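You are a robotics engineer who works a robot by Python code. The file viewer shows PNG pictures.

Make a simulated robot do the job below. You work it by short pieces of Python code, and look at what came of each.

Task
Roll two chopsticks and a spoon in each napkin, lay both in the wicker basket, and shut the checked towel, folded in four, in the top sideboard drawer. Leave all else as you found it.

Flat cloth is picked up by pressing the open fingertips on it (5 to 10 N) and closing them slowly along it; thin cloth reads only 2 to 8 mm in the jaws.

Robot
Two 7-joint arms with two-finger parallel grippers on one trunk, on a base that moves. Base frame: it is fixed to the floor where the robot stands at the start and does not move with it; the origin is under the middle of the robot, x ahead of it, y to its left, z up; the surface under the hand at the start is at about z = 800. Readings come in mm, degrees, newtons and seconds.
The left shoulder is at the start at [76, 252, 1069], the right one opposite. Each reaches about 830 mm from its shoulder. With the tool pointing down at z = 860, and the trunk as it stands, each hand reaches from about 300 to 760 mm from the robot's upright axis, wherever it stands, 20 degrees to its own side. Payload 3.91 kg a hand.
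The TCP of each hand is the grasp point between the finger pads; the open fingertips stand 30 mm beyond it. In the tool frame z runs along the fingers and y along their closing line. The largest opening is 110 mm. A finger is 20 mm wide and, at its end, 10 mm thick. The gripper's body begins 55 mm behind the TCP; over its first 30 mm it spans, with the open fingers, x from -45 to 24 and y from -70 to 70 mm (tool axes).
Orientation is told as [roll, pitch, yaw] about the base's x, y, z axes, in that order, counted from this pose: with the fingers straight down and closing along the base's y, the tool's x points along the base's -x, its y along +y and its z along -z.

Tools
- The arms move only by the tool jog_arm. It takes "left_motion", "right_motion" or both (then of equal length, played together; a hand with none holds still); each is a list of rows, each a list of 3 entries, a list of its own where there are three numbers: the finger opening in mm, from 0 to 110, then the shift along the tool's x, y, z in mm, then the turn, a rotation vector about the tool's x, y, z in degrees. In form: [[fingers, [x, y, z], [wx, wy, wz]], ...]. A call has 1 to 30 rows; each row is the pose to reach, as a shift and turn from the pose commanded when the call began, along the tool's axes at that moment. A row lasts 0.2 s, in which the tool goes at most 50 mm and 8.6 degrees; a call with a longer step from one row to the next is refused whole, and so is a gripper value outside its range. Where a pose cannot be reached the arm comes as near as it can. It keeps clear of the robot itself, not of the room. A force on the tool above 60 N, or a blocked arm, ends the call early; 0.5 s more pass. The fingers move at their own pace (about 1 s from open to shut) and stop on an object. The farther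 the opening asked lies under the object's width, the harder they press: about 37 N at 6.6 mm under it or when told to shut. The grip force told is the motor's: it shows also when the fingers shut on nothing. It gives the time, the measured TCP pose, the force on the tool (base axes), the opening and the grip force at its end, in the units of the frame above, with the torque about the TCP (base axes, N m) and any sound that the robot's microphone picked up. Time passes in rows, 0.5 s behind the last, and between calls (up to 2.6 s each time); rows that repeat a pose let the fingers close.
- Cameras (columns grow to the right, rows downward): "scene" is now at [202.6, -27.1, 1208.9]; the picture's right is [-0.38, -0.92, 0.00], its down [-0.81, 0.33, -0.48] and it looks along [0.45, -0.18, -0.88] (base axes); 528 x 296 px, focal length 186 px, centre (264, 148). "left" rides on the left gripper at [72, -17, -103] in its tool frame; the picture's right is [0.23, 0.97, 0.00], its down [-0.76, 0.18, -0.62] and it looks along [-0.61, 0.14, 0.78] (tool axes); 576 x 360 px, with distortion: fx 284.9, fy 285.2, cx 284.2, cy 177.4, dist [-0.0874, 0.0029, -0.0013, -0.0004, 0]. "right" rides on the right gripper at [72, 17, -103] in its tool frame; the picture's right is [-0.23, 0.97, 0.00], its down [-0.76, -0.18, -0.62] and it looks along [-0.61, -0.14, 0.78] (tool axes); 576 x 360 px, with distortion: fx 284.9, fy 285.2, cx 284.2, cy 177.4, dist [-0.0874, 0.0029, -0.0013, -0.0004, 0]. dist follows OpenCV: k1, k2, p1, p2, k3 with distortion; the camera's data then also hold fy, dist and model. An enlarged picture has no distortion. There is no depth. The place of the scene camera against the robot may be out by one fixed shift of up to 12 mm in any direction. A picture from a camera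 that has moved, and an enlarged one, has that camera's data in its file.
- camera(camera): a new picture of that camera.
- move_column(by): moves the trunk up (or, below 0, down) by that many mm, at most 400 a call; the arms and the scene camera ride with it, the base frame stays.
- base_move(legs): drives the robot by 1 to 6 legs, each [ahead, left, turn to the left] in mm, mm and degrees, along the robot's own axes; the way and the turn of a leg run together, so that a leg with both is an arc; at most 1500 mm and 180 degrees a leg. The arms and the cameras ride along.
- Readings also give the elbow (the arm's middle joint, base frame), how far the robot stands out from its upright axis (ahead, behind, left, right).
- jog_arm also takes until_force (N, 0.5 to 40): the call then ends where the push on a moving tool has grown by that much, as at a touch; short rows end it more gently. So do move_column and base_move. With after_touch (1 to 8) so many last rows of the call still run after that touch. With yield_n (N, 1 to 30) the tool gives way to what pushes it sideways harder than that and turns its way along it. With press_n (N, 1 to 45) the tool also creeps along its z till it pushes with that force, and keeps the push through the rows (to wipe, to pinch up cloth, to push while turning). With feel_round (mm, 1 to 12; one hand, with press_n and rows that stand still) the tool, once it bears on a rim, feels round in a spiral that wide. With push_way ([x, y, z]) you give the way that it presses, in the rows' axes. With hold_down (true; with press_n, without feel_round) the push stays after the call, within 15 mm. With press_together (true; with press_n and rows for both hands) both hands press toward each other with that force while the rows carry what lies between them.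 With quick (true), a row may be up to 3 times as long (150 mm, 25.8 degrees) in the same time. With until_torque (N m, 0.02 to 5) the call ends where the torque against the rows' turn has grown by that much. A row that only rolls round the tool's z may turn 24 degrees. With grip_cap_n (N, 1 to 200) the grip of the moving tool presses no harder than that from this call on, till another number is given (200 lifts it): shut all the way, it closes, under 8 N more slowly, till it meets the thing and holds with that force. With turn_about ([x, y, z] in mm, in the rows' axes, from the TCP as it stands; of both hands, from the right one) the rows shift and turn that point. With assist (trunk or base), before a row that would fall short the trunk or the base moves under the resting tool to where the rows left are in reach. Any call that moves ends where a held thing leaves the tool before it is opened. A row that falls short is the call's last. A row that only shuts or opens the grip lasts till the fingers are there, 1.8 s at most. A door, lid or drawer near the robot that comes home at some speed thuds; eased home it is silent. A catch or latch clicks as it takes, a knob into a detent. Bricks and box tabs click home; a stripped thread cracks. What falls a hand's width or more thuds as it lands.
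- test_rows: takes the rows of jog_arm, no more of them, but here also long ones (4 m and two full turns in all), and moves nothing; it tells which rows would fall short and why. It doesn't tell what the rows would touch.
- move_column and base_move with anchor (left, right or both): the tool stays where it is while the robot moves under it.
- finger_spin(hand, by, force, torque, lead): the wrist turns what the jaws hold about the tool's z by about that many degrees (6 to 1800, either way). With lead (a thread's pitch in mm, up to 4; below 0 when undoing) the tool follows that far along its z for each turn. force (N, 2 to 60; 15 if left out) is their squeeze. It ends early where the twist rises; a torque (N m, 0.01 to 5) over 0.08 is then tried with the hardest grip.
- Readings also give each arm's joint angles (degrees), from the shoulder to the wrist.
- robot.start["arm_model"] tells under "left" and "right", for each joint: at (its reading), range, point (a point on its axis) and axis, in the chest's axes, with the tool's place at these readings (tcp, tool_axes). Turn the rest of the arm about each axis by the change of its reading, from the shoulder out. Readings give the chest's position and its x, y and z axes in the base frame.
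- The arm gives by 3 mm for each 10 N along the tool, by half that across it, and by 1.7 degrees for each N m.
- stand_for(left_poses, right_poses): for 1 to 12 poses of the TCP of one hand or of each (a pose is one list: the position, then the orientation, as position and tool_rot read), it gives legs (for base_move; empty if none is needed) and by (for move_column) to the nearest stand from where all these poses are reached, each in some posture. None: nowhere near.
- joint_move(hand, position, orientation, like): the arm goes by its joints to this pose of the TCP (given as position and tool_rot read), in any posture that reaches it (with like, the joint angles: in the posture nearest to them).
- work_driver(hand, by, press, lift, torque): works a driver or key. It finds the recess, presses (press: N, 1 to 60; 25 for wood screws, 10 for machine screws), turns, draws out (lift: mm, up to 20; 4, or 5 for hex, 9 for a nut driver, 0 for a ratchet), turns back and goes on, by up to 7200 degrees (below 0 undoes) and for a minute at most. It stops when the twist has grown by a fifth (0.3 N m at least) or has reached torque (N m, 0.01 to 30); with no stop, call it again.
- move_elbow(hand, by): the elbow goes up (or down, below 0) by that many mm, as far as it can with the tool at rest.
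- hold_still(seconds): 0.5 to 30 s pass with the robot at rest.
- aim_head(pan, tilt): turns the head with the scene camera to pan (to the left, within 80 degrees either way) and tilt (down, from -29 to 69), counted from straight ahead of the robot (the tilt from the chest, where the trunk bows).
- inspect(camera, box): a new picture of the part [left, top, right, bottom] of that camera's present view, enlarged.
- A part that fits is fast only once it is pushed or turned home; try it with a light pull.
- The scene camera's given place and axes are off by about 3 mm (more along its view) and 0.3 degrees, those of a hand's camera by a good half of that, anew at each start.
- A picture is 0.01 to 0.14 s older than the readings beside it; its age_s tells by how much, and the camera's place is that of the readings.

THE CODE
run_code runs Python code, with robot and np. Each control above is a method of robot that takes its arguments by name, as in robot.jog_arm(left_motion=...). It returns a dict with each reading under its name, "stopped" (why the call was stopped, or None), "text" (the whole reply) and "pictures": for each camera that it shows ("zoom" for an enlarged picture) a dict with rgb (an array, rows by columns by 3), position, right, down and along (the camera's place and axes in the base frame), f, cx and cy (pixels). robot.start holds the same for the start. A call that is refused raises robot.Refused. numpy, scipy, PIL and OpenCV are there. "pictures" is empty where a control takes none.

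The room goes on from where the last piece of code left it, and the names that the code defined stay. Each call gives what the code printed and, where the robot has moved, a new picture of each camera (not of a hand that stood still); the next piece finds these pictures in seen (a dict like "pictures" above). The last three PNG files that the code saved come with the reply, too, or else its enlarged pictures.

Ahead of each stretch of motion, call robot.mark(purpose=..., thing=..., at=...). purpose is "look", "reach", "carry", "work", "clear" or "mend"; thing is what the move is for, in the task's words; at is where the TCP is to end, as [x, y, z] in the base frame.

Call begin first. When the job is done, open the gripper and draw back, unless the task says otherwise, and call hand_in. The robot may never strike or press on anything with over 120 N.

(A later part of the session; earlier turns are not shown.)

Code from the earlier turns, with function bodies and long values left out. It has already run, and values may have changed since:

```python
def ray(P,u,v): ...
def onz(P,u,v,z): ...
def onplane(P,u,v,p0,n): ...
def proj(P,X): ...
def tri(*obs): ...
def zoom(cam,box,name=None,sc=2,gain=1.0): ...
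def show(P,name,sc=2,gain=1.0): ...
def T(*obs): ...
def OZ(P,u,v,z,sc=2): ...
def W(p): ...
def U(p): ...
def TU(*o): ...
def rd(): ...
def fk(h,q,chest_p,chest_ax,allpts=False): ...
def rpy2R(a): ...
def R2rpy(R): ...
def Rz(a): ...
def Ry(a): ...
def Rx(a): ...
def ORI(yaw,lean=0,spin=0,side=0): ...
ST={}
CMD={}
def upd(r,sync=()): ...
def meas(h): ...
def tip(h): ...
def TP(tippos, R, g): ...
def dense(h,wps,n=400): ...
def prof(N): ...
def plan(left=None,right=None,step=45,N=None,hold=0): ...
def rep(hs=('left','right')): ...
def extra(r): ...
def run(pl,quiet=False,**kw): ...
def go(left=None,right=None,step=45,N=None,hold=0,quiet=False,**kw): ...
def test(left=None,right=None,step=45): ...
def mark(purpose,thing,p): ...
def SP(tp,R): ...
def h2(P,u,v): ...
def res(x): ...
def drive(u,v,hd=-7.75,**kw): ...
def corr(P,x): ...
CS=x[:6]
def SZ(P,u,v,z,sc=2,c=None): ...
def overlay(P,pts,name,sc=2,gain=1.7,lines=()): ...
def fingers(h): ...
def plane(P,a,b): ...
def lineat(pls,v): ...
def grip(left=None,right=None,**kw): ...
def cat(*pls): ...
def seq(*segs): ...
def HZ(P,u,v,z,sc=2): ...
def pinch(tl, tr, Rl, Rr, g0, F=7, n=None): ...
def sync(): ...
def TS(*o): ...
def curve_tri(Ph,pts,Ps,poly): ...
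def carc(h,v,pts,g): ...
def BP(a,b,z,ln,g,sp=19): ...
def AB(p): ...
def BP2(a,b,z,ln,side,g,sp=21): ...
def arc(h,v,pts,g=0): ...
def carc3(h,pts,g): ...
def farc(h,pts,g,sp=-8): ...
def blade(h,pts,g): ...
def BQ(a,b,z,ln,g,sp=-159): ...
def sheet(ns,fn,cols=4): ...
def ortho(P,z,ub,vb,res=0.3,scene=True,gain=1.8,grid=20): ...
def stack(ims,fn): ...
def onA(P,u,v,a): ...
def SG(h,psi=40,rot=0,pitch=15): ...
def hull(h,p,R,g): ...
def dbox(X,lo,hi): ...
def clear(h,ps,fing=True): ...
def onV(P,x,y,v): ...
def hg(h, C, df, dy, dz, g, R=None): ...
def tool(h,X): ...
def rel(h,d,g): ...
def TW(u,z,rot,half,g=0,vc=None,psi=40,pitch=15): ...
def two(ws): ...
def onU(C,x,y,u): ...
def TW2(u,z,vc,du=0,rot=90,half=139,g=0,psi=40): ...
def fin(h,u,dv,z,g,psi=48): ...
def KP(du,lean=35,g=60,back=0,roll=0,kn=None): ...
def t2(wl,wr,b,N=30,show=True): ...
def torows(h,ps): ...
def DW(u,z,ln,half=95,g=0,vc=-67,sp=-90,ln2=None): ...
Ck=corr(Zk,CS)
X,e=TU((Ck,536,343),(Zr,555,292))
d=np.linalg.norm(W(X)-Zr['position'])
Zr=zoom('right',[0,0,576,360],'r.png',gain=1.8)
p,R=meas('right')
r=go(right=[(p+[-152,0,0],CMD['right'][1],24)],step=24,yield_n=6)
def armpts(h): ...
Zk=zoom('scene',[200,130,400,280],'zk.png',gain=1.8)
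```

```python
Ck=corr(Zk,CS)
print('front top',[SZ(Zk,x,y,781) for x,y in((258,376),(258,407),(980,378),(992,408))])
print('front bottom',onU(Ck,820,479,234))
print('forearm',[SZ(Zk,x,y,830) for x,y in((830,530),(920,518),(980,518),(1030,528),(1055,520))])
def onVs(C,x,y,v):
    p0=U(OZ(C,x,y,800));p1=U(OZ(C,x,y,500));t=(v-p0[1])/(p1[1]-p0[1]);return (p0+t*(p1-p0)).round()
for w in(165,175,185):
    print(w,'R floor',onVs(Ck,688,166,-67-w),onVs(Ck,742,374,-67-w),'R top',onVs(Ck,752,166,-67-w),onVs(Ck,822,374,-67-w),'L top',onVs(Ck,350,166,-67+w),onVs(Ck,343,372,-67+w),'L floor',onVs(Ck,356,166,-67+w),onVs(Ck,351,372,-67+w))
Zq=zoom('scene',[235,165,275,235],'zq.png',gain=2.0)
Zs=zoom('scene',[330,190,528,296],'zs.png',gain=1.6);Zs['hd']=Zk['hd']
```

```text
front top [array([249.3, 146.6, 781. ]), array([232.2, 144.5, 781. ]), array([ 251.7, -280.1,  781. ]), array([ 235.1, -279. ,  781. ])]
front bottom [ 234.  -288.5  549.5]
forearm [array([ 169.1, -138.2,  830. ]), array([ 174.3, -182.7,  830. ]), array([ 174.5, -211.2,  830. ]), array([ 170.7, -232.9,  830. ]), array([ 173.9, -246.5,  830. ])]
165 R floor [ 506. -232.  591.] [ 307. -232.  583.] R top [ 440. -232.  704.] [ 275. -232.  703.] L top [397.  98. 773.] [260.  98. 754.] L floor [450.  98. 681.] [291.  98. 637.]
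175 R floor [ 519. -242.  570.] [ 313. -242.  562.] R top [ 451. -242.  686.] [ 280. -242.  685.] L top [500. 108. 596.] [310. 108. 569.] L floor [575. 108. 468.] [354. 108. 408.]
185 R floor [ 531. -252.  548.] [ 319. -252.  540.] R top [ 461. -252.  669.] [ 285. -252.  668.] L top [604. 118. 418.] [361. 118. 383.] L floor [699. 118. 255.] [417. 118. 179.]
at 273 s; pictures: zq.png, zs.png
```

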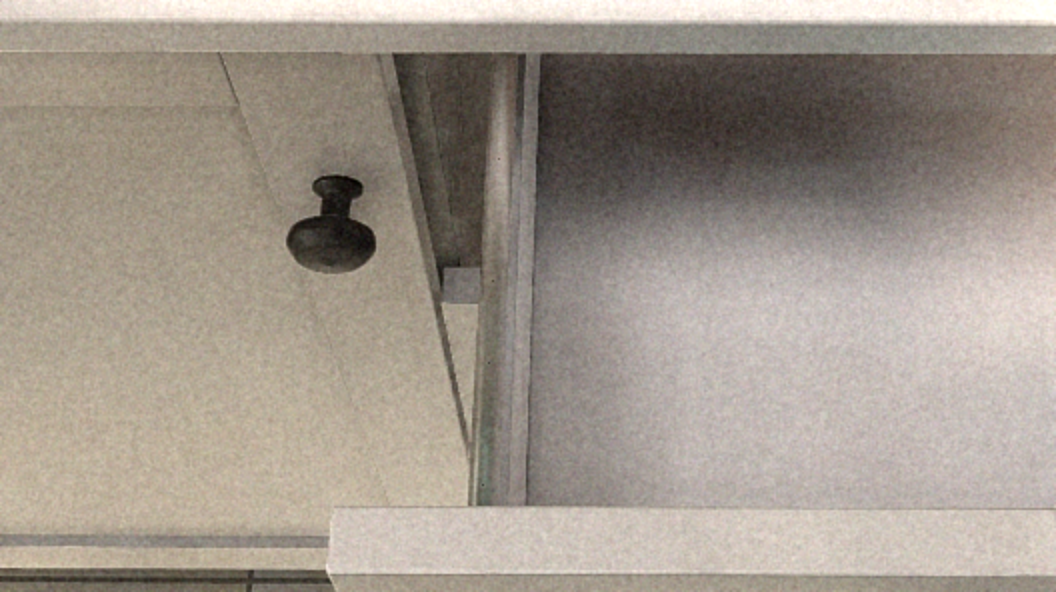

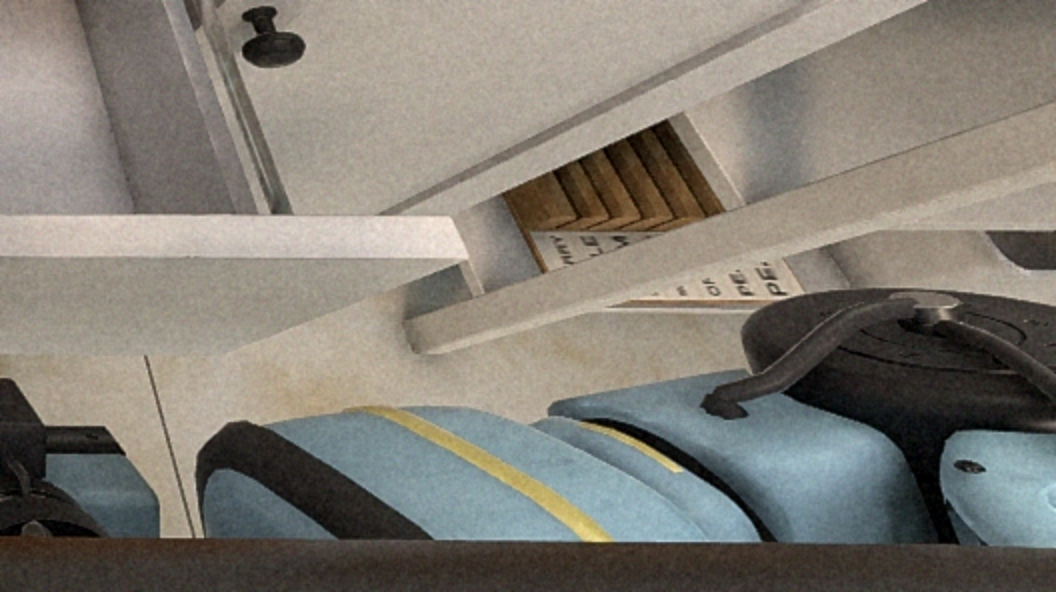

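```python
p,R=meas('right')
mark('work','top sideboard drawer',p+[-52,-1,-1])
r=go(right=[(p+[-52,-1.2,-1],CMD['right'][1],24)],N=4,until_force=15)
print(armpts('right'))
OPEN=386.6-tip('right')[0];print('open',OPEN)
# next: back off the knob, rise over the drawer and go to the towel's far end; the left hand to its near end
Rl=ORI(0,2);Rr=ORI(180,10)
t0=tip('right')
wr=[TP(t0+[-22,0,32],ORI(0,35),52),TP([148,-72,760],ORI(0,26),50),TP([215,-85,840],ORI(15,16),45),TP([400,-120,880],ORI(75,8),40),TP([560,-60,880],ORI(145,10),35),TP([620,0,850],Rr,35)]
wl=[TP([400,130,880],ORI(-8,5,0,-25),30),TP([430,1,850],Rl,35)]
pl=plan(wl,wr,45);print(len(pl['right']))
r_=test(wl,wr,45)
```

```text
>> right joints allow a turn about the tool's z of: [110.0, -320.0]
right: tip [165.2 -71.5 654.5] dcmd [0. 0. 0.] F [ 3.  -0.1 -0.8] w 34.2 g 37.3 elbow [ 143.8 -360.   819. ] q [65.3, 34.7, -112.4, 141.6, -15.8, -109.4, 103.4]
t 275.1 stopped None chest [-15.9, 60.9, 1077.7]
[array([  -6.5, -123.7, 1067.1]), array([  -6.3, -193.7, 1067.1]), array([  39. , -250.4,  998.5]), array([ 143.7, -359.9,  819. ]), array([ 114.6, -262.4,  804.2]), array([ 36.3, -70.8, 832.5]), array([ 68.6, -71.1, 788. ])]
open 221.40000000000003
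27
27 rows: left hand would fall short: row 25 (row 25: the arm would meet the other arm; short by 12.0 mm and 2.0 degrees; another posture of the arm reaches the last pose; with assist the robot looks for a place from which the rows are in reach)
right hand would fall short: row 1, 2, 3, 4, 5, 6, 7, 8, 9, 10, 11, 12, 13, 14, 15, 16, 17, 18, 19, 20, 21, 22, 23, 24, 25 (row 1: joint 4 at its end (1 is at the shoulder); short by 14.0 mm and 0.0 degrees; another posture of the arm reaches the last pose; with assist the robot looks for a place from which the rows are in reach)
at 275 s; pictures: scene, right
```

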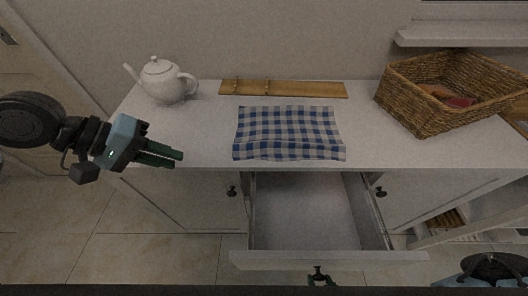

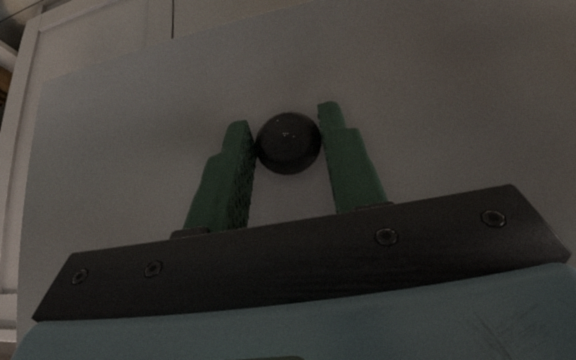

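```python
S_=np.array([-6.3,-193.7,1067.1])
def drawer_clear(h,ps,op=None):
    op=OPEN if op is None else op;f=404-op;best={}
    for i,(p,R,g) in enumerate(ps):
        X,rad=hull(h,p,R,g)
        Xe=np.array([p+R@[x,y,z] for x in(-45,24) for y in(-62,62) for z in(-65,-75,-95)]+[p+R@[x,y*(g/2+k),z] for x in(-10,10) for y in(-1,1) for k in(0,12) for z in(10,-10,-30)])
        X=np.r_[X,Xe];rad=np.r_[rad,np.zeros(len(Xe))]
        d={'front':dbox(X,(f,-281,548),(f+18,147,781)),'knob':dbox(X,(f-34,-89,648),(f,-53,684)),'sideL':dbox(X,(f,102,560),(700,120,745)),'sideR':dbox(X,(f,-254,560),(700,-236,745)),
           'floor':dbox(X,(f,-250,560),(700,120,578)),'top':dbox(X,(393,-735,775),(812,590,800))}
        for k,v in d.items():
            m=float((v-rad).min())
            if k not in best or m<best[k][0]: best[k]=(round(m),i)
    return {k:v for k,v in best.items() if v[0]<80}
cur=U([*ST['robot x, y, heading'][:2],0])[:2]
for nm,ws in {
 'a':[TP([140,-55,660],ORI(0,35),80),TP([138,-10,690],ORI(0,28),70),TP([145,35,745],ORI(0,14),55),TP([168,45,808],ORI(5,-4),45),TP([290,10,860],ORI(25,0),40)],
 'b':[TP([140,-55,660],ORI(0,35),80),TP([138,-20,688],ORI(0,22),70),TP([135,10,735],ORI(0,2),55),TP([160,15,805],ORI(5,-14),45),TP([290,-10,860],ORI(25,-5),40)],
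 'c':[TP([138,-62,657],ORI(0,35),66),TP([125,-30,680],ORI(0,18),60),TP([120,-5,730],ORI(0,-4),50),TP([155,0,805],ORI(5,-18),45),TP([290,-20,860],ORI(25,-6),40)]}.items():
    pl=plan(right=ws,N=24)
    print(nm,[round(np.linalg.norm(p-190*R[:,2]-S_)) for p,R,g in pl['right']],drawer_clear('right',pl['right']))
    t2(None,ws,cur,N=24)
```

```text
a [267, 267, 265, 264, 263, 262, 263, 266, 270, 272, 275, 280, 286, 293, 303, 310, 315, 321, 327, 334, 341, 349, 356, 360] {'front': (16, 12), 'knob': (0, 0), 'sideL': (40, 9)}
[-84.9  56.3] ["right rows 4-24 [139. -27. 676.]..[290.  10. 860.] the arm would meet the robot's body short by 7.0 mm and 1.0 degrees"]
b [267, 267, 262, 258, 255, 254, 255, 257, 260, 264, 267, 271, 276, 283, 294, 307, 311, 318, 325, 334, 343, 352, 361, 365] {'front': (20, 0), 'knob': (0, 0), 'sideL': (65, 12)}
[-84.9  56.3] ['right rows 5-24 [138. -25. 683.]..[290. -10. 860.] joint 4, 6 at its end (1 is at the shoulder) short by 7.0 mm and 2.0 degrees']
c [267, 265, 260, 256, 252, 250, 249, 250, 252, 255, 259, 263, 267, 275, 285, 299, 308, 314, 322, 331, 340, 350, 359, 364] {'front': (22, 0), 'knob': (0, 0), 'sideL': (76, 9)}
[-84.9  56.3] ['right rows 4-24 [130. -46. 665.]..[290. -20. 860.] joint 4, 6 at its end (1 is at the shoulder) short by 5.0 mm and 2.0 degrees']
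at 275 s; pictures: scene
```

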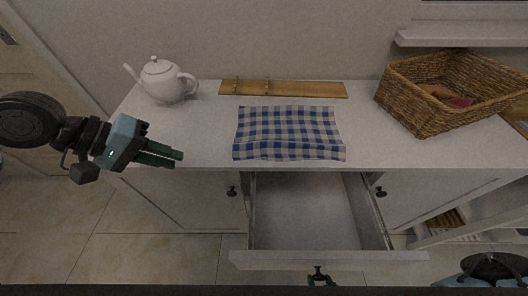

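```python
cands={
 'd':[TP([165,-50,660],ORI(0,35),104),TP([165,-37,679],ORI(0,33),108),TP([166,-20,694],ORI(0,29),100),TP([168,8,722],ORI(0,22),80),TP([166,28,762],ORI(0,10),60),TP([170,32,800],ORI(3,-3),50),TP([290,10,860],ORI(25,0),40)],
 'e':[TP([165,-50,660],ORI(0,35),104),TP([165,-37,679],ORI(0,33),108),TP([166,-20,694],ORI(0,28),100),TP([166,4,722],ORI(0,17),80),TP([160,15,762],ORI(0,2),60),TP([168,15,800],ORI(3,-10),50),TP([290,0,860],ORI(25,-3),40)]}
for nm,ws in cands.items():
    pl=plan(right=ws,N=28)
    print(nm,[round(np.linalg.norm(p-190*R[:,2]-S_)) for p,R,g in pl['right']],drawer_clear('right',pl['right'][2:]))
    print(robot.test_rows(right_motion=torows('right',pl['right']))['text'])
```

```text
d [271, 272, 265, 260, 259, 259, 261, 263, 265, 267, 270, 273, 276, 279, 284, 289, 295, 298, 301, 305, 311, 317, 325, 332, 340, 349, 356, 360] {'front': (5, 5), 'knob': (0, 1), 'sideL': (36, 8)}
right hand would fall short: row 8, 9, 10, 11, 12, 13, 14, 15, 16, 17, 18, 19, 20, 21, 22, 23, 24, 25, 26, 27, 28 (row 8: the arm would meet the robot's body; short by 15.0 mm and 3.0 degrees; another posture of the arm reaches the last pose; with assist the robot looks for a place from which the rows are in reach)
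e [271, 272, 264, 260, 259, 259, 260, 261, 263, 264, 267, 270, 273, 276, 279, 285, 292, 300, 303, 306, 311, 317, 325, 333, 343, 352, 360, 364] {'front': (7, 5), 'knob': (0, 1), 'sideL': (47, 9)}
right hand would fall short: row 8, 9, 10, 11, 12, 13, 14, 15, 16, 17, 18, 19, 20, 21, 22, 23, 24, 25, 26, 27, 28 (row 8: the arm would meet the robot's body; short by 11.0 mm and 3.0 degrees; another posture of the arm reaches the last pose; with assist the robot looks for a place from which the rows are in reach)
at 275 s; pictures: scene
```

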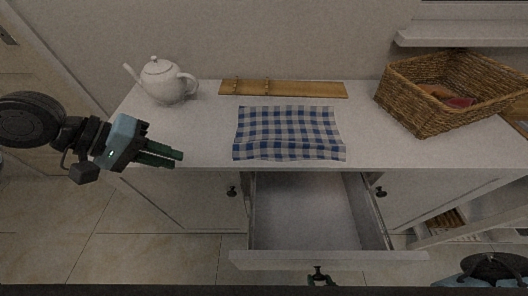

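```python
ws=[TP([139,-74,654],ORI(0,36),56),TP([138,-160,640],ORI(0,36),50),TP([142,-260,645],ORI(8,30),45),TP([190,-365,705],ORI(28,14),40),TP([255,-360,825],ORI(55,3),40),TP([390,-235,885],ORI(95,3),35),TP([540,-80,880],ORI(145,8),35),TP([620,0,850],Rr,35)]
pl=plan(right=ws,N=30)
print([round(np.linalg.norm(p-190*R[:,2]-S_)) for p,R,g in pl['right']],drawer_clear('right',pl['right'][1:]),clear('right',pl['right']))
print(robot.test_rows(right_motion=torows('right',pl['right']))['text'])
print(len(plan(right=ws,step=45)['right']))
```

```text
[265, 257, 252, 245, 243, 245, 251, 262, 268, 269, 273, 285, 304, 318, 331, 348, 367, 389, 407, 429, 451, 472, 495, 516, 538, 558, 578, 598, 611, 619] {'front': (13, 7), 'knob': (2, 0), 'sideR': (33, 4), 'floor': (77, 2), 'top': (48, 28)} {'table': (48, 29), 'basket': (103, 15)}
right hand would fall short: row 3, 4, 5, 6, 7, 8, 9, 10, 11, 12, 13, 14, 15, 16, 17, 18, 19, 20, 21, 22, 23, 24, 25, 26, 27, 28, 29, 30 (row 3: joint 4 at its end (1 is at the shoulder); short by 42.0 mm and 0.0 degrees; another posture of the arm reaches the last pose; with assist the robot looks for a place from which the rows are in reach)
29
at 275 s; pictures: scene
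```

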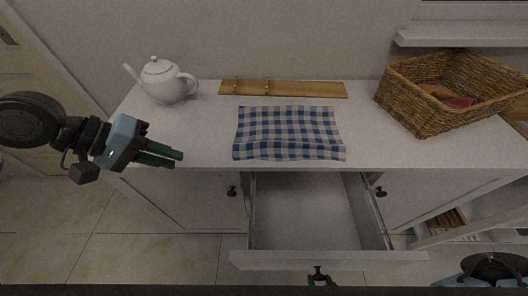

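```python
Rl=ORI(0,2);Rr=ORI(180,10)
wr0=[TP([195,-71,660],ORI(0,22),52),TP([226,-71,735],ORI(0,1),48),TP([258,-75,815],ORI(10,-3),44),TP([420,-105,880],ORI(75,3),40),TP([565,-55,878],ORI(145,9),35),TP([622,0,855],Rr,35)]
wl0=[TP([385,150,885],ORI(-10,6,0,-28),30),TP([425,1,855],Rl,35)]
pl=plan(wl0,wr0,45)
sh=lambda ps,d:[(p+[d,0,0],R,g) for p,R,g in ps]
print(len(pl['right']),[round(np.linalg.norm(p-190*R[:,2]-S_)) for p,R,g in pl['right']],drawer_clear('right',sh(pl['right'],-90)),clear('right',sh(pl['right'],-90)))
print(robot.test_rows(right_motion=torows('right',pl['right']),left_motion=torows('left',pl['left']))['text'])
```

```text
29 [265, 265, 267, 271, 283, 288, 305, 317, 331, 347, 363, 378, 394, 411, 426, 441, 456, 472, 487, 502, 516, 531, 544, 558, 573, 587, 603, 615, 621] {'front': (16, 5), 'knob': (24, 2), 'top': (53, 28)} {'table': (53, 28)}
every row is in reach
at 275 s; pictures: scene
```

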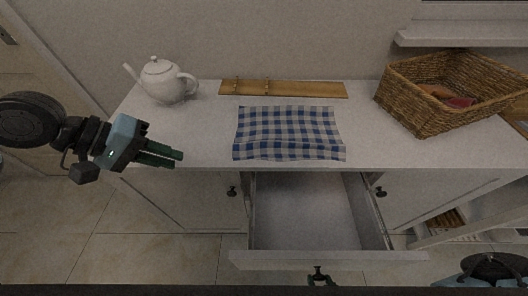

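```python
mark('clear','top sideboard drawer',CMD['right'][0]+[-90,0,0])
r=run(seq(('g',{'right':56})),quiet=True)
t0=tip('right')
r=drive(-175,56,hd=-7.6)
off=tip('right')-t0;off[2]=0;print('off',off)
shw=lambda w:[(p+off,R,g) for p,R,g in w]
pl=plan(shw(wl0),shw(wr0),45)
print(drawer_clear('right',pl['right']),drawer_clear('left',pl['left']))
t=robot.test_rows(right_motion=torows('right',pl['right']),left_motion=torows('left',pl['left']))['text'];print(t)
if t.startswith('every') and not r['stopped']:
    mark('reach','checked towel',wr0[-1][0])
    r=run(pl)
    if not r['stopped']: r=drive(-78,58,hd=-7.7)
Za=zoom('scene',[200,80,380,180],'za.png',gain=1.6);Za['hd']=ST['robot x, y, heading'][2]
Zl=zoom('left',[0,0,576,360],'l.png',gain=1.5)
Zr=zoom('right',[0,0,576,360],'r.png',gain=1.5)
```

```text
>> right joints allow a turn about the tool's z of: [110.0, -320.0]
base [-173.1   54.6    0. ] -7.5 [480.0, 310.0, 630.0, 490.0]
left: tip [270.  261.5 880. ] dcmd [0. 0. 0.] F [0.6 0.3 0.6] w 24.9 g 0.1 elbow [  15.   623.7 1046. ] q [108.3, 75.0, -79.4, 126.6, 105.5, -52.2, 59.3]
right: tip [ 74.4 -70.4 656. ] dcmd [0. 0. 0.] F [-0.3 -0.6 -0.3] w 56.0 g 0.1 elbow [  55.4 -360.7  820. ] q [65.5, 34.7, -112.9, 142.1, -16.0, -109.2, 102.8]
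t 277.3 stopped None chest [-104.0, 72.6, 1077.8]
off [-88.8   0.2   0. ]
{'front': (15, 5), 'knob': (23, 2), 'top': (53, 28)} {'top': (72, 28)}
every row is in reach
  >> left joints allow a turn about the tool's z of: [190.0, -90.0] | right joints allow a turn about the tool's z of: [310.0, -30.0]
left: tip [335.5   1.7 854.8] dcmd [-0.8  0.5 -0.2] F [0.2 0.4 1. ] w 33.9 g 0.0 elbow [ 236.3  296.6 1084. ] q [125.1, 2.7, -92.8, 81.4, 91.4, -87.5, 78.6]
right: tip [532.9   0.9 854.6] dcmd [-0.3  0.6 -0.4] F [0.2 0.  0.3] w 37.0 g 0.0 elbow [ 237.3 -170.6 1058.9] q [120.1, 1.2, -83.4, 40.3, 77.6, -84.9, -140.7]
t 284.2 stopped None chest [-104.2, 72.7, 1077.7]
base [-73.3  60.5   0. ] -7.7 [780.0, 310.0, 310.0, 310.0]
left: tip [432.1   3.1 854.4] dcmd [0. 0. 0.] F [ 0.2 -0.1  0.2] w 33.9 g 0.1 elbow [ 332.8  297.5 1084.1] q [125.1, 2.6, -92.7, 81.3, 91.4, -87.5, 78.6]
right: tip [629.7   2.  854.4] dcmd [0. 0. 0.] F [ 0.  -0.1  0. ] w 37.0 g 0.0 elbow [ 332.5 -167.6 1059.9] q [120.1, 1.2, -83.4, 40.3, 77.6, -84.9, -140.6]
t 285.7 stopped None chest [-7.9, 62.6, 1077.5]
at 286 s; pictures: scene, right, left, za.png, l.png, r.png
```

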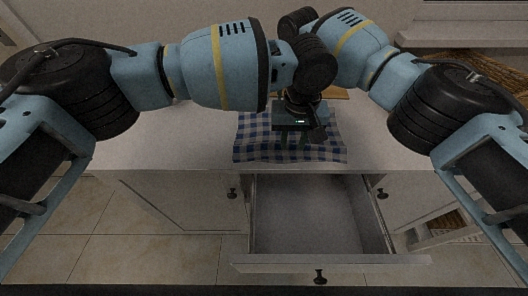

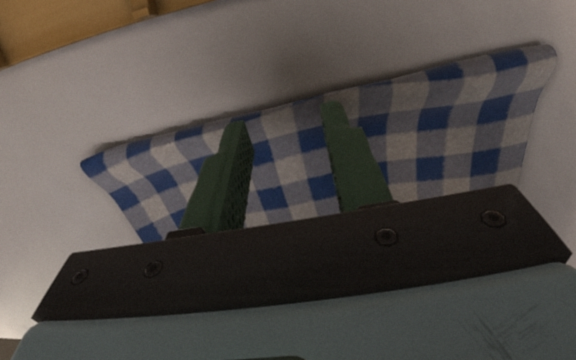

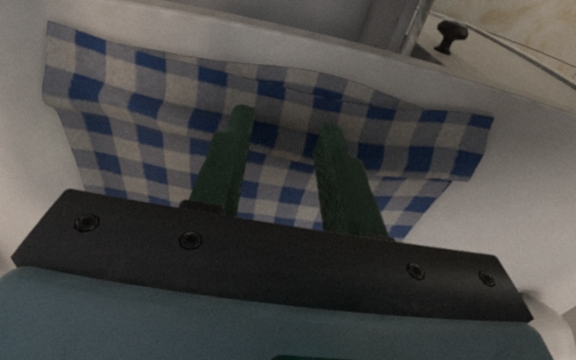

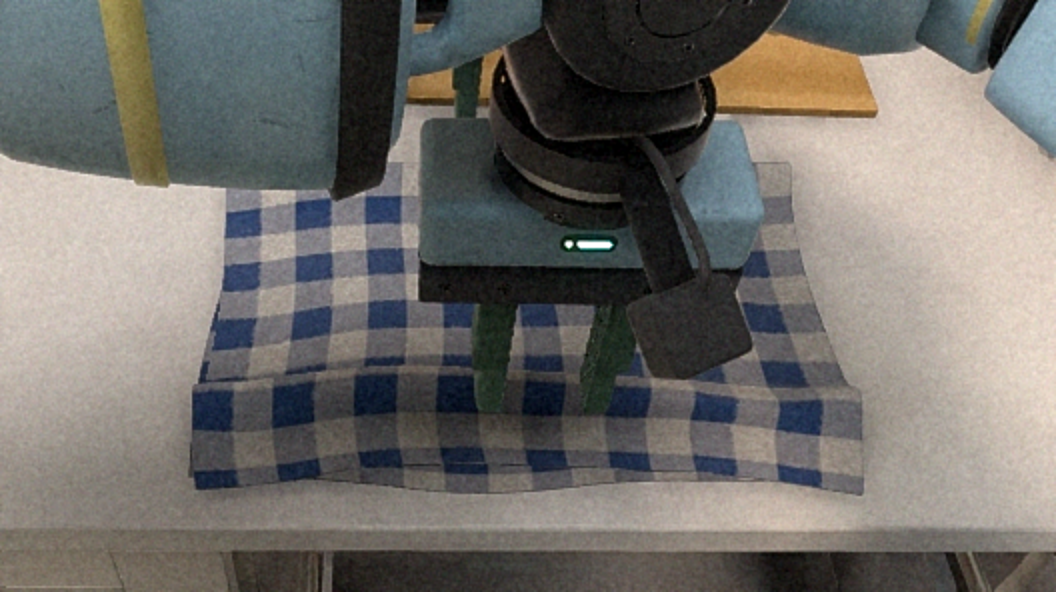

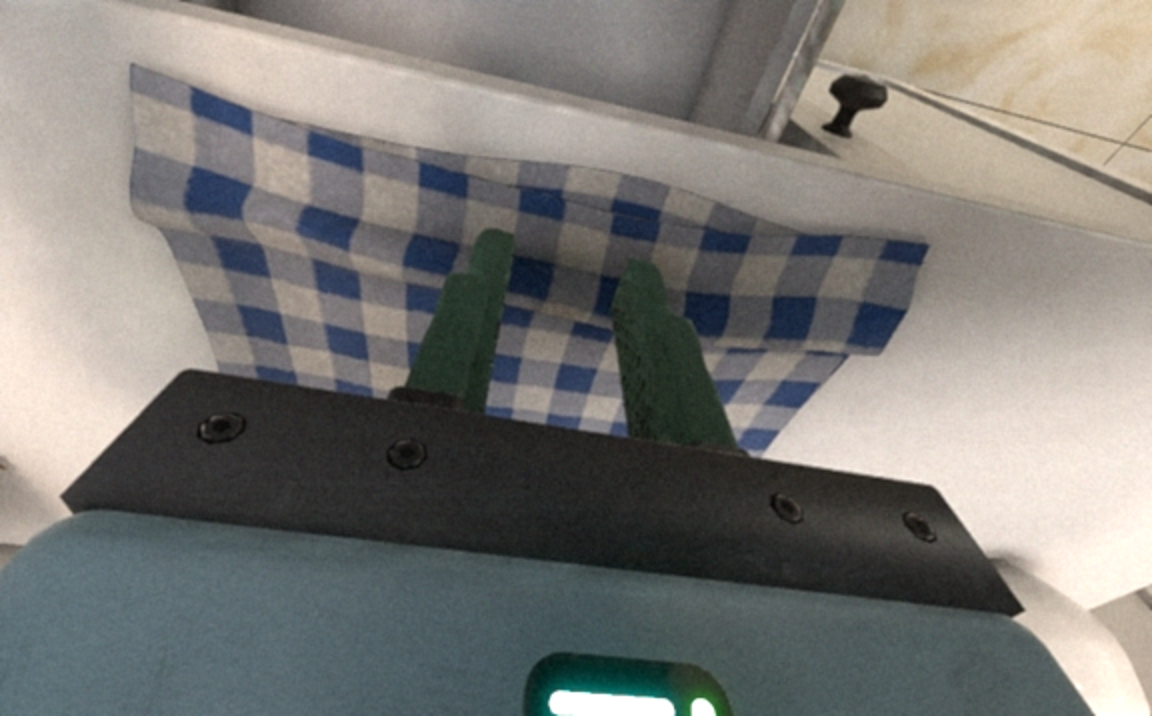

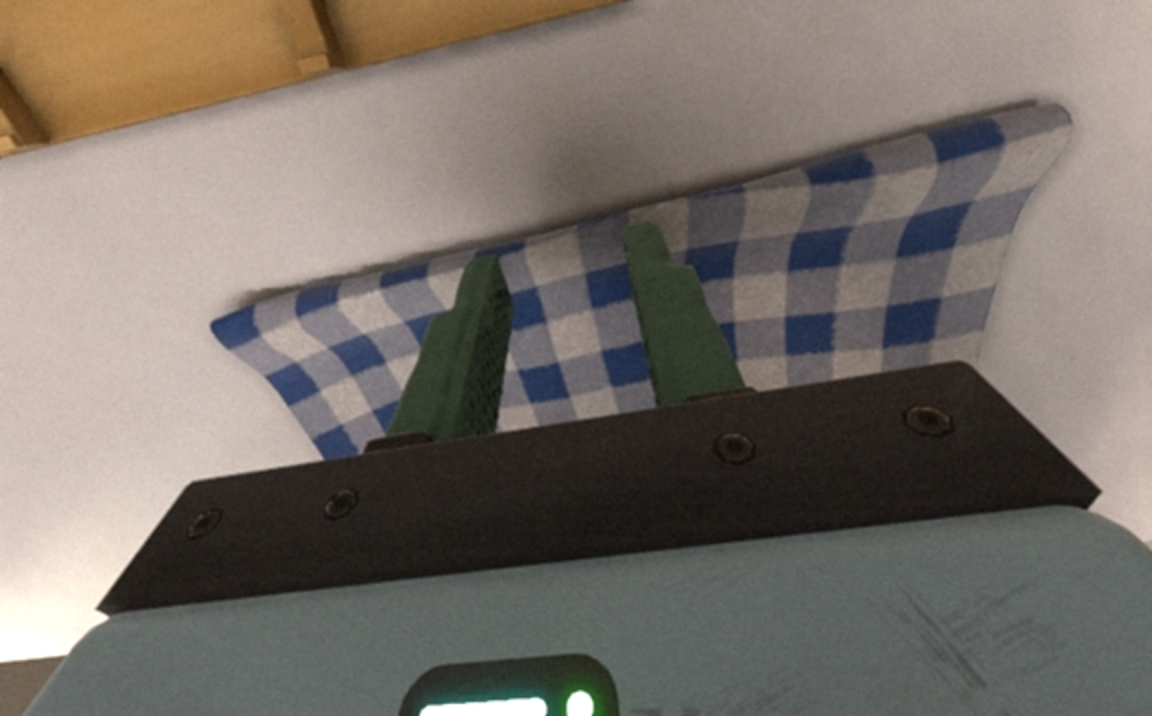

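```python
stack([ortho(Zr,812,(540,690),(-190,190),res=0.35,scene=False,gain=1.7,grid=10),ortho(Zl,806,(385,520),(-190,190),res=0.35,scene=False,gain=1.7,grid=10)],'a.png')
Ca=corr(Za,CS)
print('near corners',TU((Ca,196,489),(Zl,929,244)),TU((Ca,863,494),(Zl,131,64)))
print('far R corner',TU((Ca,790,164),(Zr,1072,118)))
print(HZ(Zl,929,244,806),HZ(Zl,131,64,806),HZ(Zr,211,325,818),HZ(Zr,1072,118,818))
```

```text
near corners (array([413.5, 157.8, 802.8]), [0.9, 0.9]) (array([ 419.5, -158.2,  794.3]), [0.3, 0.3])
far R corner (array([ 633.4, -167.5,  817.5]), [2.8, 2.8])
[411.7 154.  806. ] [ 415.3 -149.2  806. ] [627.7 164.3 818. ] [ 633.5 -170.7  818. ]
at 286 s; pictures: a.png
```

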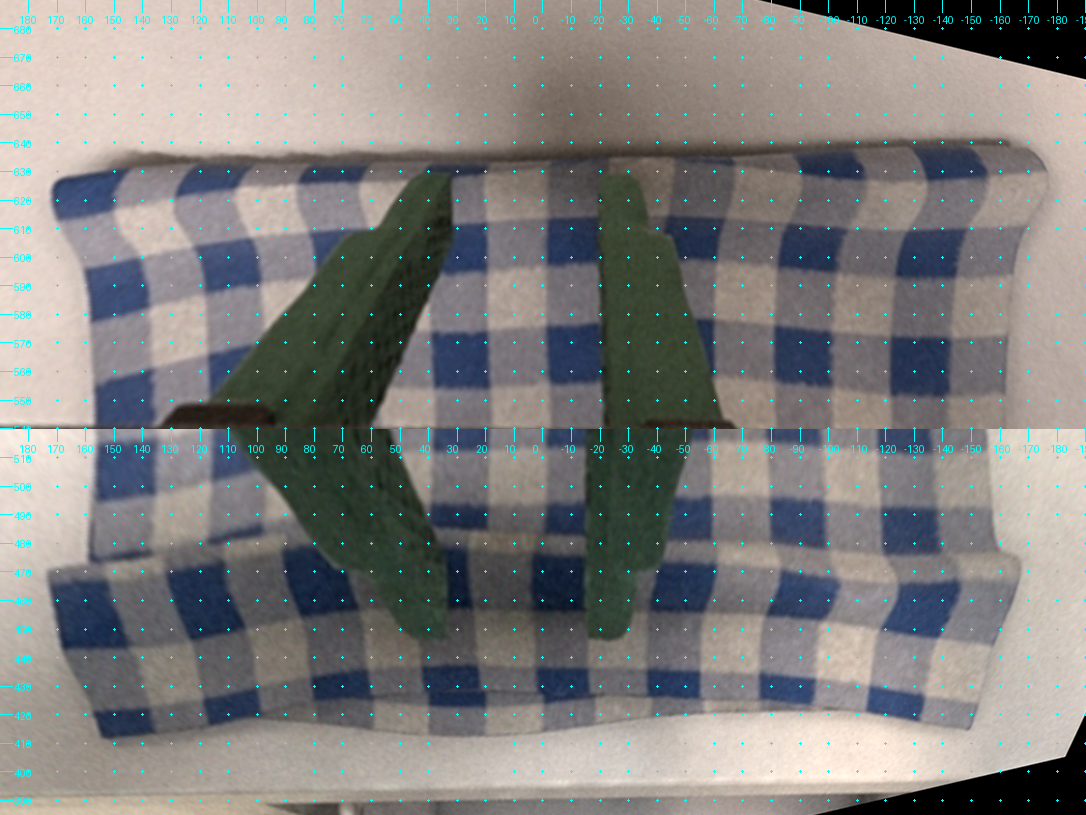

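```python
Rl=ORI(0,5);Rr=ORI(180,8);G0=54
tl=np.array([429.5,1,806.]);tr=np.array([612,-2,811.])
r_=test([TP(tl,Rl,G0)],[TP(tr,Rr,G0)],20)
if r_['text'].startswith('every'):
    mark('reach','checked towel',TP(tr,Rr,G0)[0])
    r=go([TP(tl,Rl,G0)],[TP(tr,Rr,G0)],step=18)
    gs=list(np.linspace(G0,0,int(G0//4.5)+1))
    pl={h:[TP(t,R,G0)]*4+[TP(t,R,g) for g in gs[1:]]+[TP(t,R,0)] for h,(t,R) in(('left',(tl,Rl)),('right',(tr,Rr)))}
    mark('work','checked towel',TP(tr,Rr,G0)[0])
    r=run(pl,press_n=7)
Za=zoom('scene',[220,90,360,180],'za.png',gain=1.7);Za['hd']=ST['robot x, y, heading'][2]
Zl=zoom('left',[140,20,440,220],'l.png',gain=1.8)
Zr=zoom('right',[140,20,440,220],'r.png',gain=1.8)
```

```text
3 rows: every row is in reach
  >> left joints allow a turn about the tool's z of: [250.0, -90.0] | right joints allow a turn about the tool's z of: [310.0, -30.0]
left: tip [428.3   1.  806.2] dcmd [-1.1 -0.1  0.2] F [ 0.2 -0.1  0.5] w 53.8 g 0.1 elbow [ 333.9  297.8 1059. ] q [121.0, 2.5, -96.1, 83.7, 84.9, -83.3, 81.7]
right: tip [610.7  -2.1 811.9] dcmd [-1.2 -0.1  0.9] F [ 0.  -0.1  0.3] w 54.0 g 0.1 elbow [ 332.  -185.8 1034. ] q [115.8, 4.3, -83.7, 46.6, 76.3, -84.0, -137.7]
t 287.2 stopped None chest [-8.4, 62.6, 1077.6]
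  >> left joints allow a turn about the tool's z of: [250.0, -90.0] | right joints allow a turn about the tool's z of: [320.0, -30.0]
left: tip [428.5   1.1 802. ] dcmd [0. 0. 0.] F [1.3 0.7 6.7] w 4.5 g 4.0 elbow [ 333.9  298.6 1054.9] q [120.4, 2.7, -96.0, 84.0, 83.7, -82.9, 82.1]
right: tip [611.   -1.9 810.9] dcmd [0. 0. 0.] F [-0.2 -1.   7. ] w 3.1 g 37.3 elbow [ 332.1 -186.1 1033. ] q [115.5, 4.3, -83.5, 46.7, 75.8, -83.9, -137.6]
t 297.8 stopped None chest [-9.5, 62.9, 1077.4]
at 298 s; pictures: scene, right, left, za.png, l.png, r.png
```

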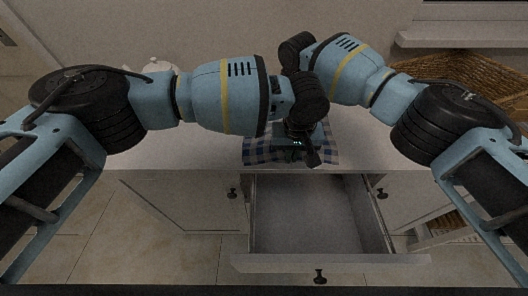

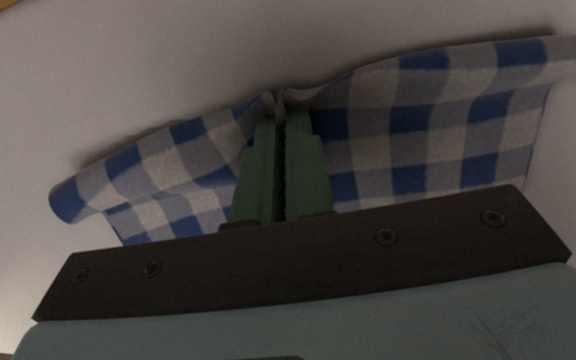

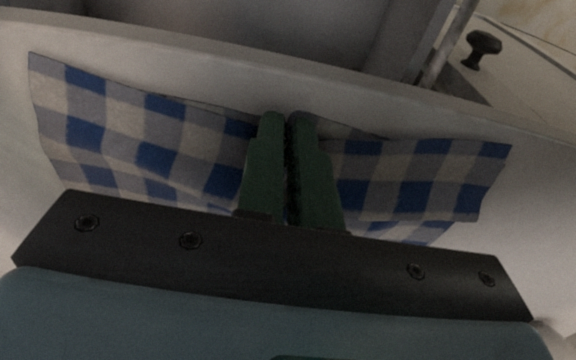

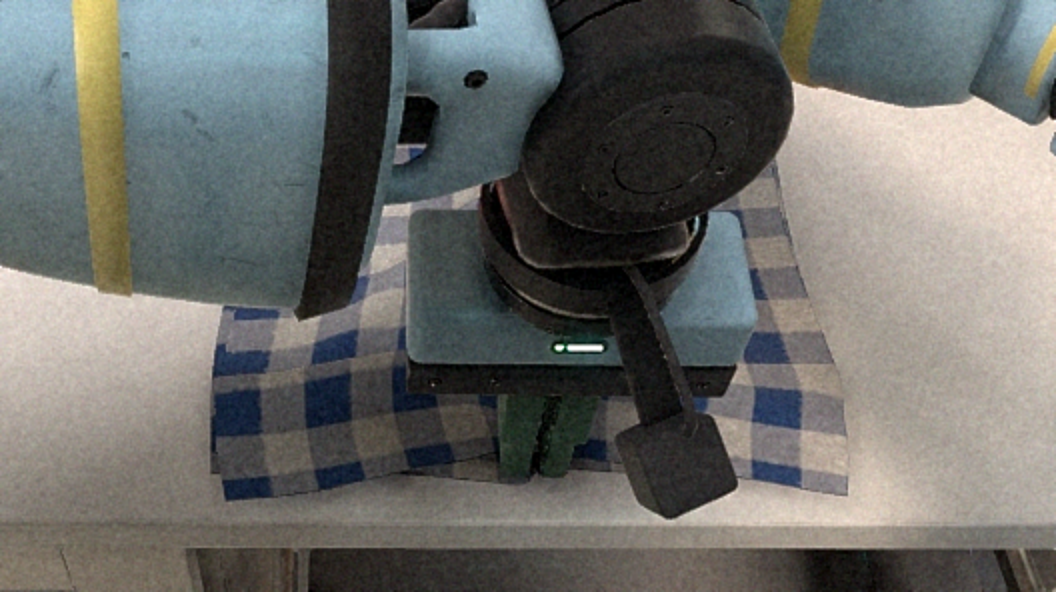

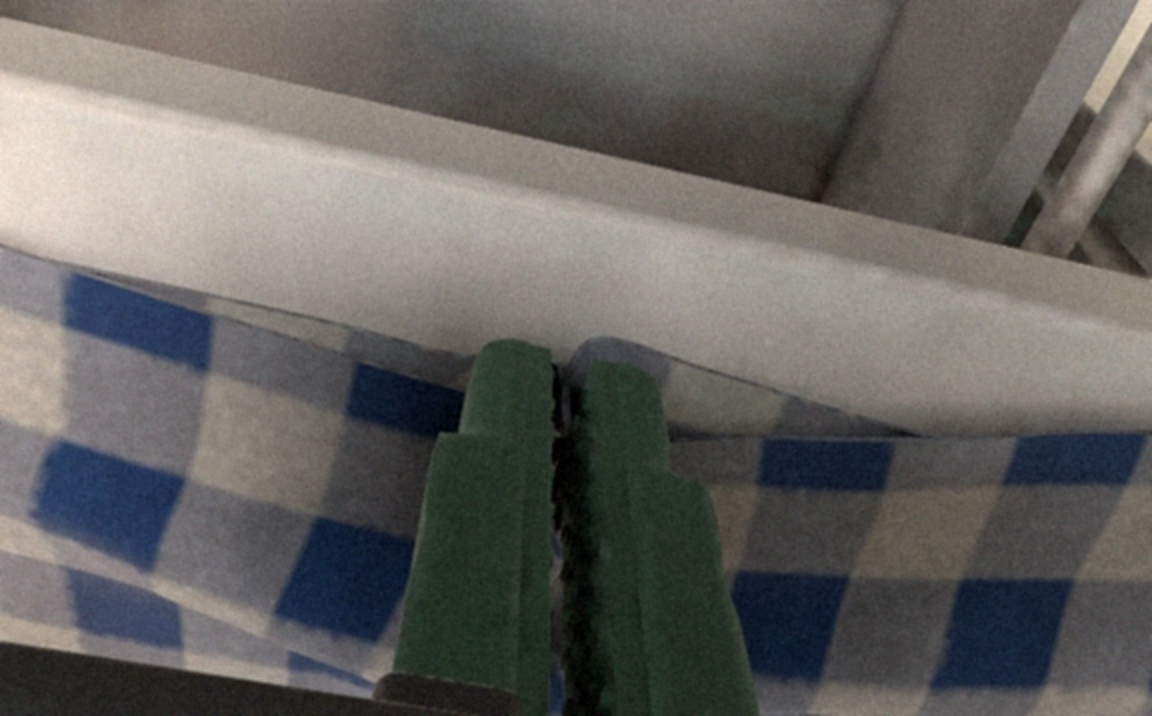

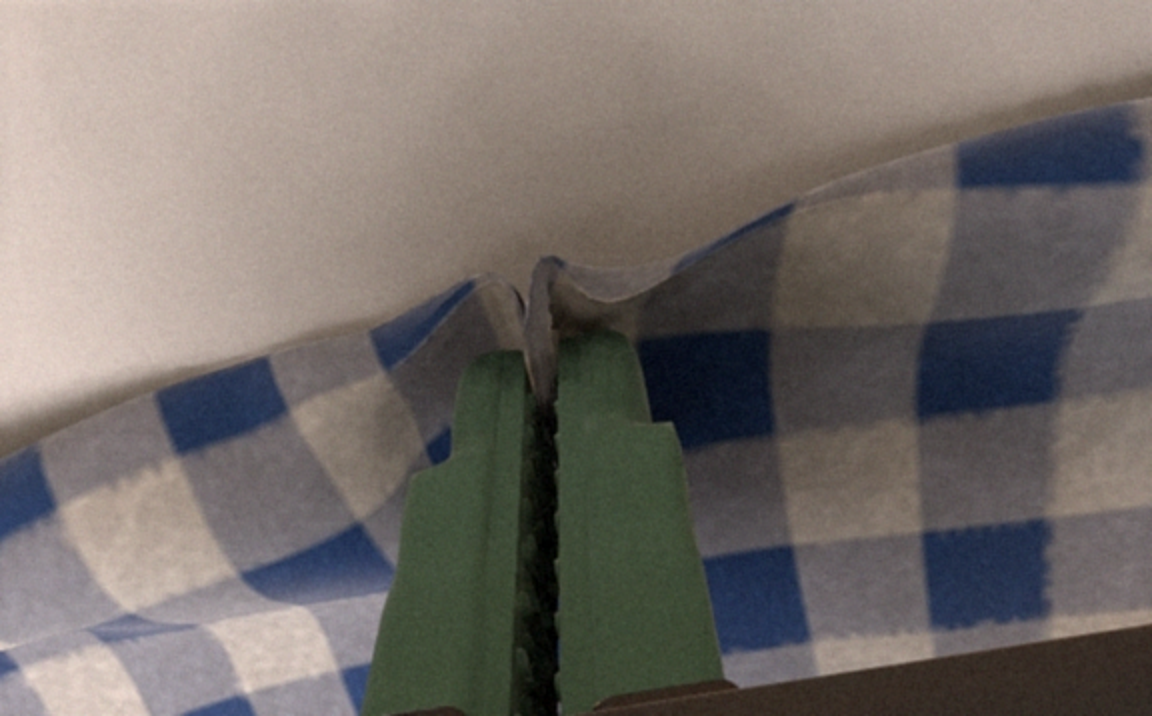

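```python
c=robot.camera(camera='left');print({k:v for k,v in c.items() if k!='pictures'})
Zl=zoom('left',[255,95,325,175],'l.png',gain=2.6)
Zq=zoom('scene',[275,140,315,170],'zq.png',gain=2.2)
```

```text
{'stopped': None, 'text': 'taken', 'taken': ''}
at 298 s; pictures: l.png, zq.png
```

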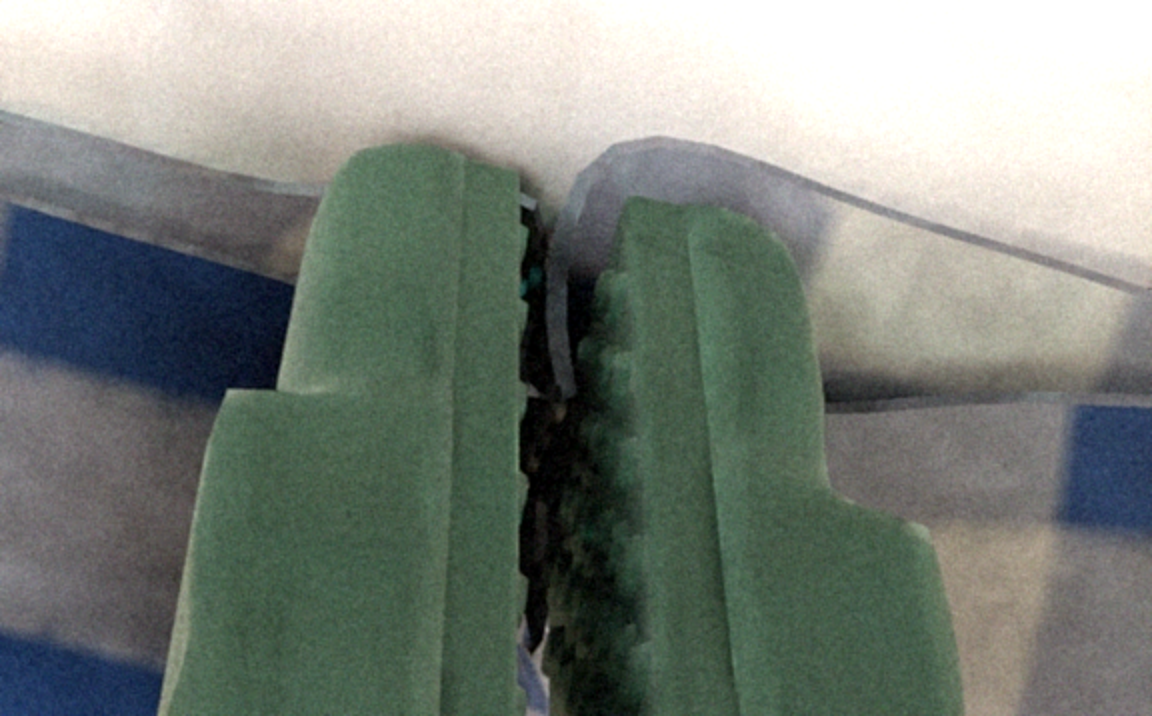

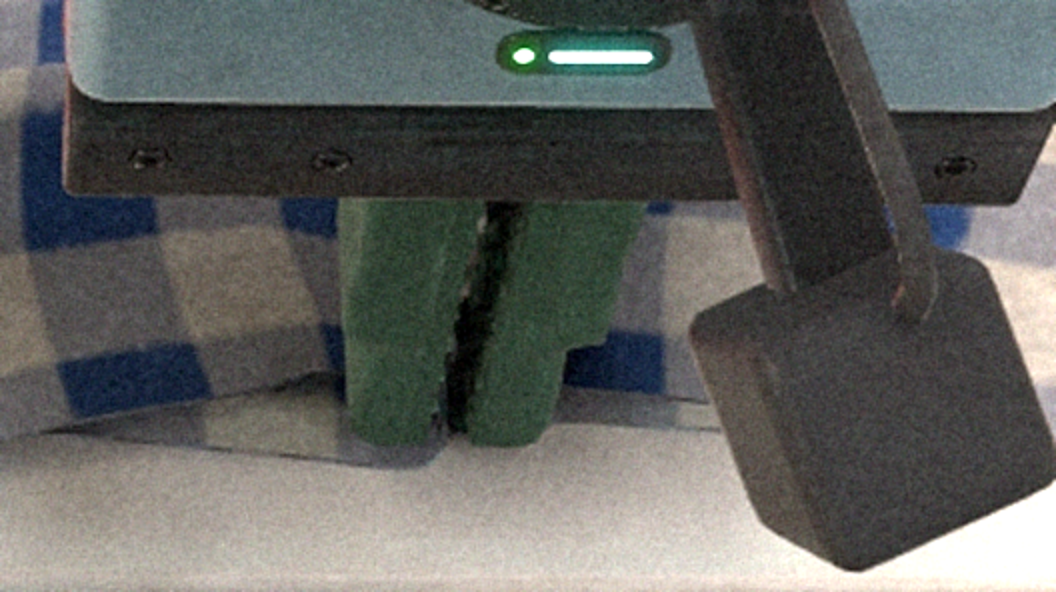

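```python
CMD['left'][2]=0;CMD['right'][2]=0
tl=tip('left');tr=tip('right')
mark('work','checked towel',TP(tr+[-2,0,50],Rr,0)[0])
pl={'left':[TP(tl+[0,0,z],Rl,0) for z in(4,10,19,30,42,50)],'right':[TP(tr+[-2*z/50,0,z],Rr,0) for z in(3,8,17,28,39,47)]}
r=run(pl)
Za=zoom('scene',[220,90,360,180],'za.png',gain=1.7);Za['hd']=ST['robot x, y, heading'][2]
Zl=zoom('left',[0,0,576,300],'l.png',gain=1.8)
Zr=zoom('right',[0,0,576,300],'r.png',gain=1.8)
```

```text
>> left joints allow a turn about the tool's z of: [210.0, -90.0] | right joints allow a turn about the tool's z of: [310.0, -30.0]
left: tip [429.6   1.5 848.9] dcmd [ 1.3  0.3 -3.1] F [ 0.3 -0.3  0.8] w 3.1 g 36.7 elbow [ 333.6  299.6 1077. ] q [123.8, 2.8, -92.1, 83.8, 87.4, -87.7, 81.1]
right: tip [609.6  -2.  853.6] dcmd [ 0.5 -0.1 -4.3] F [-0.6 -0.1 -0.1] w 3.1 g 36.4 elbow [ 333.4 -188.8 1054. ] q [118.9, 4.7, -81.4, 48.1, 76.7, -88.2, -137.3]
t 299.5 stopped None chest [-8.7, 62.7, 1077.6]
at 299 s; pictures: scene, right, left, za.png, l.png, r.png
```

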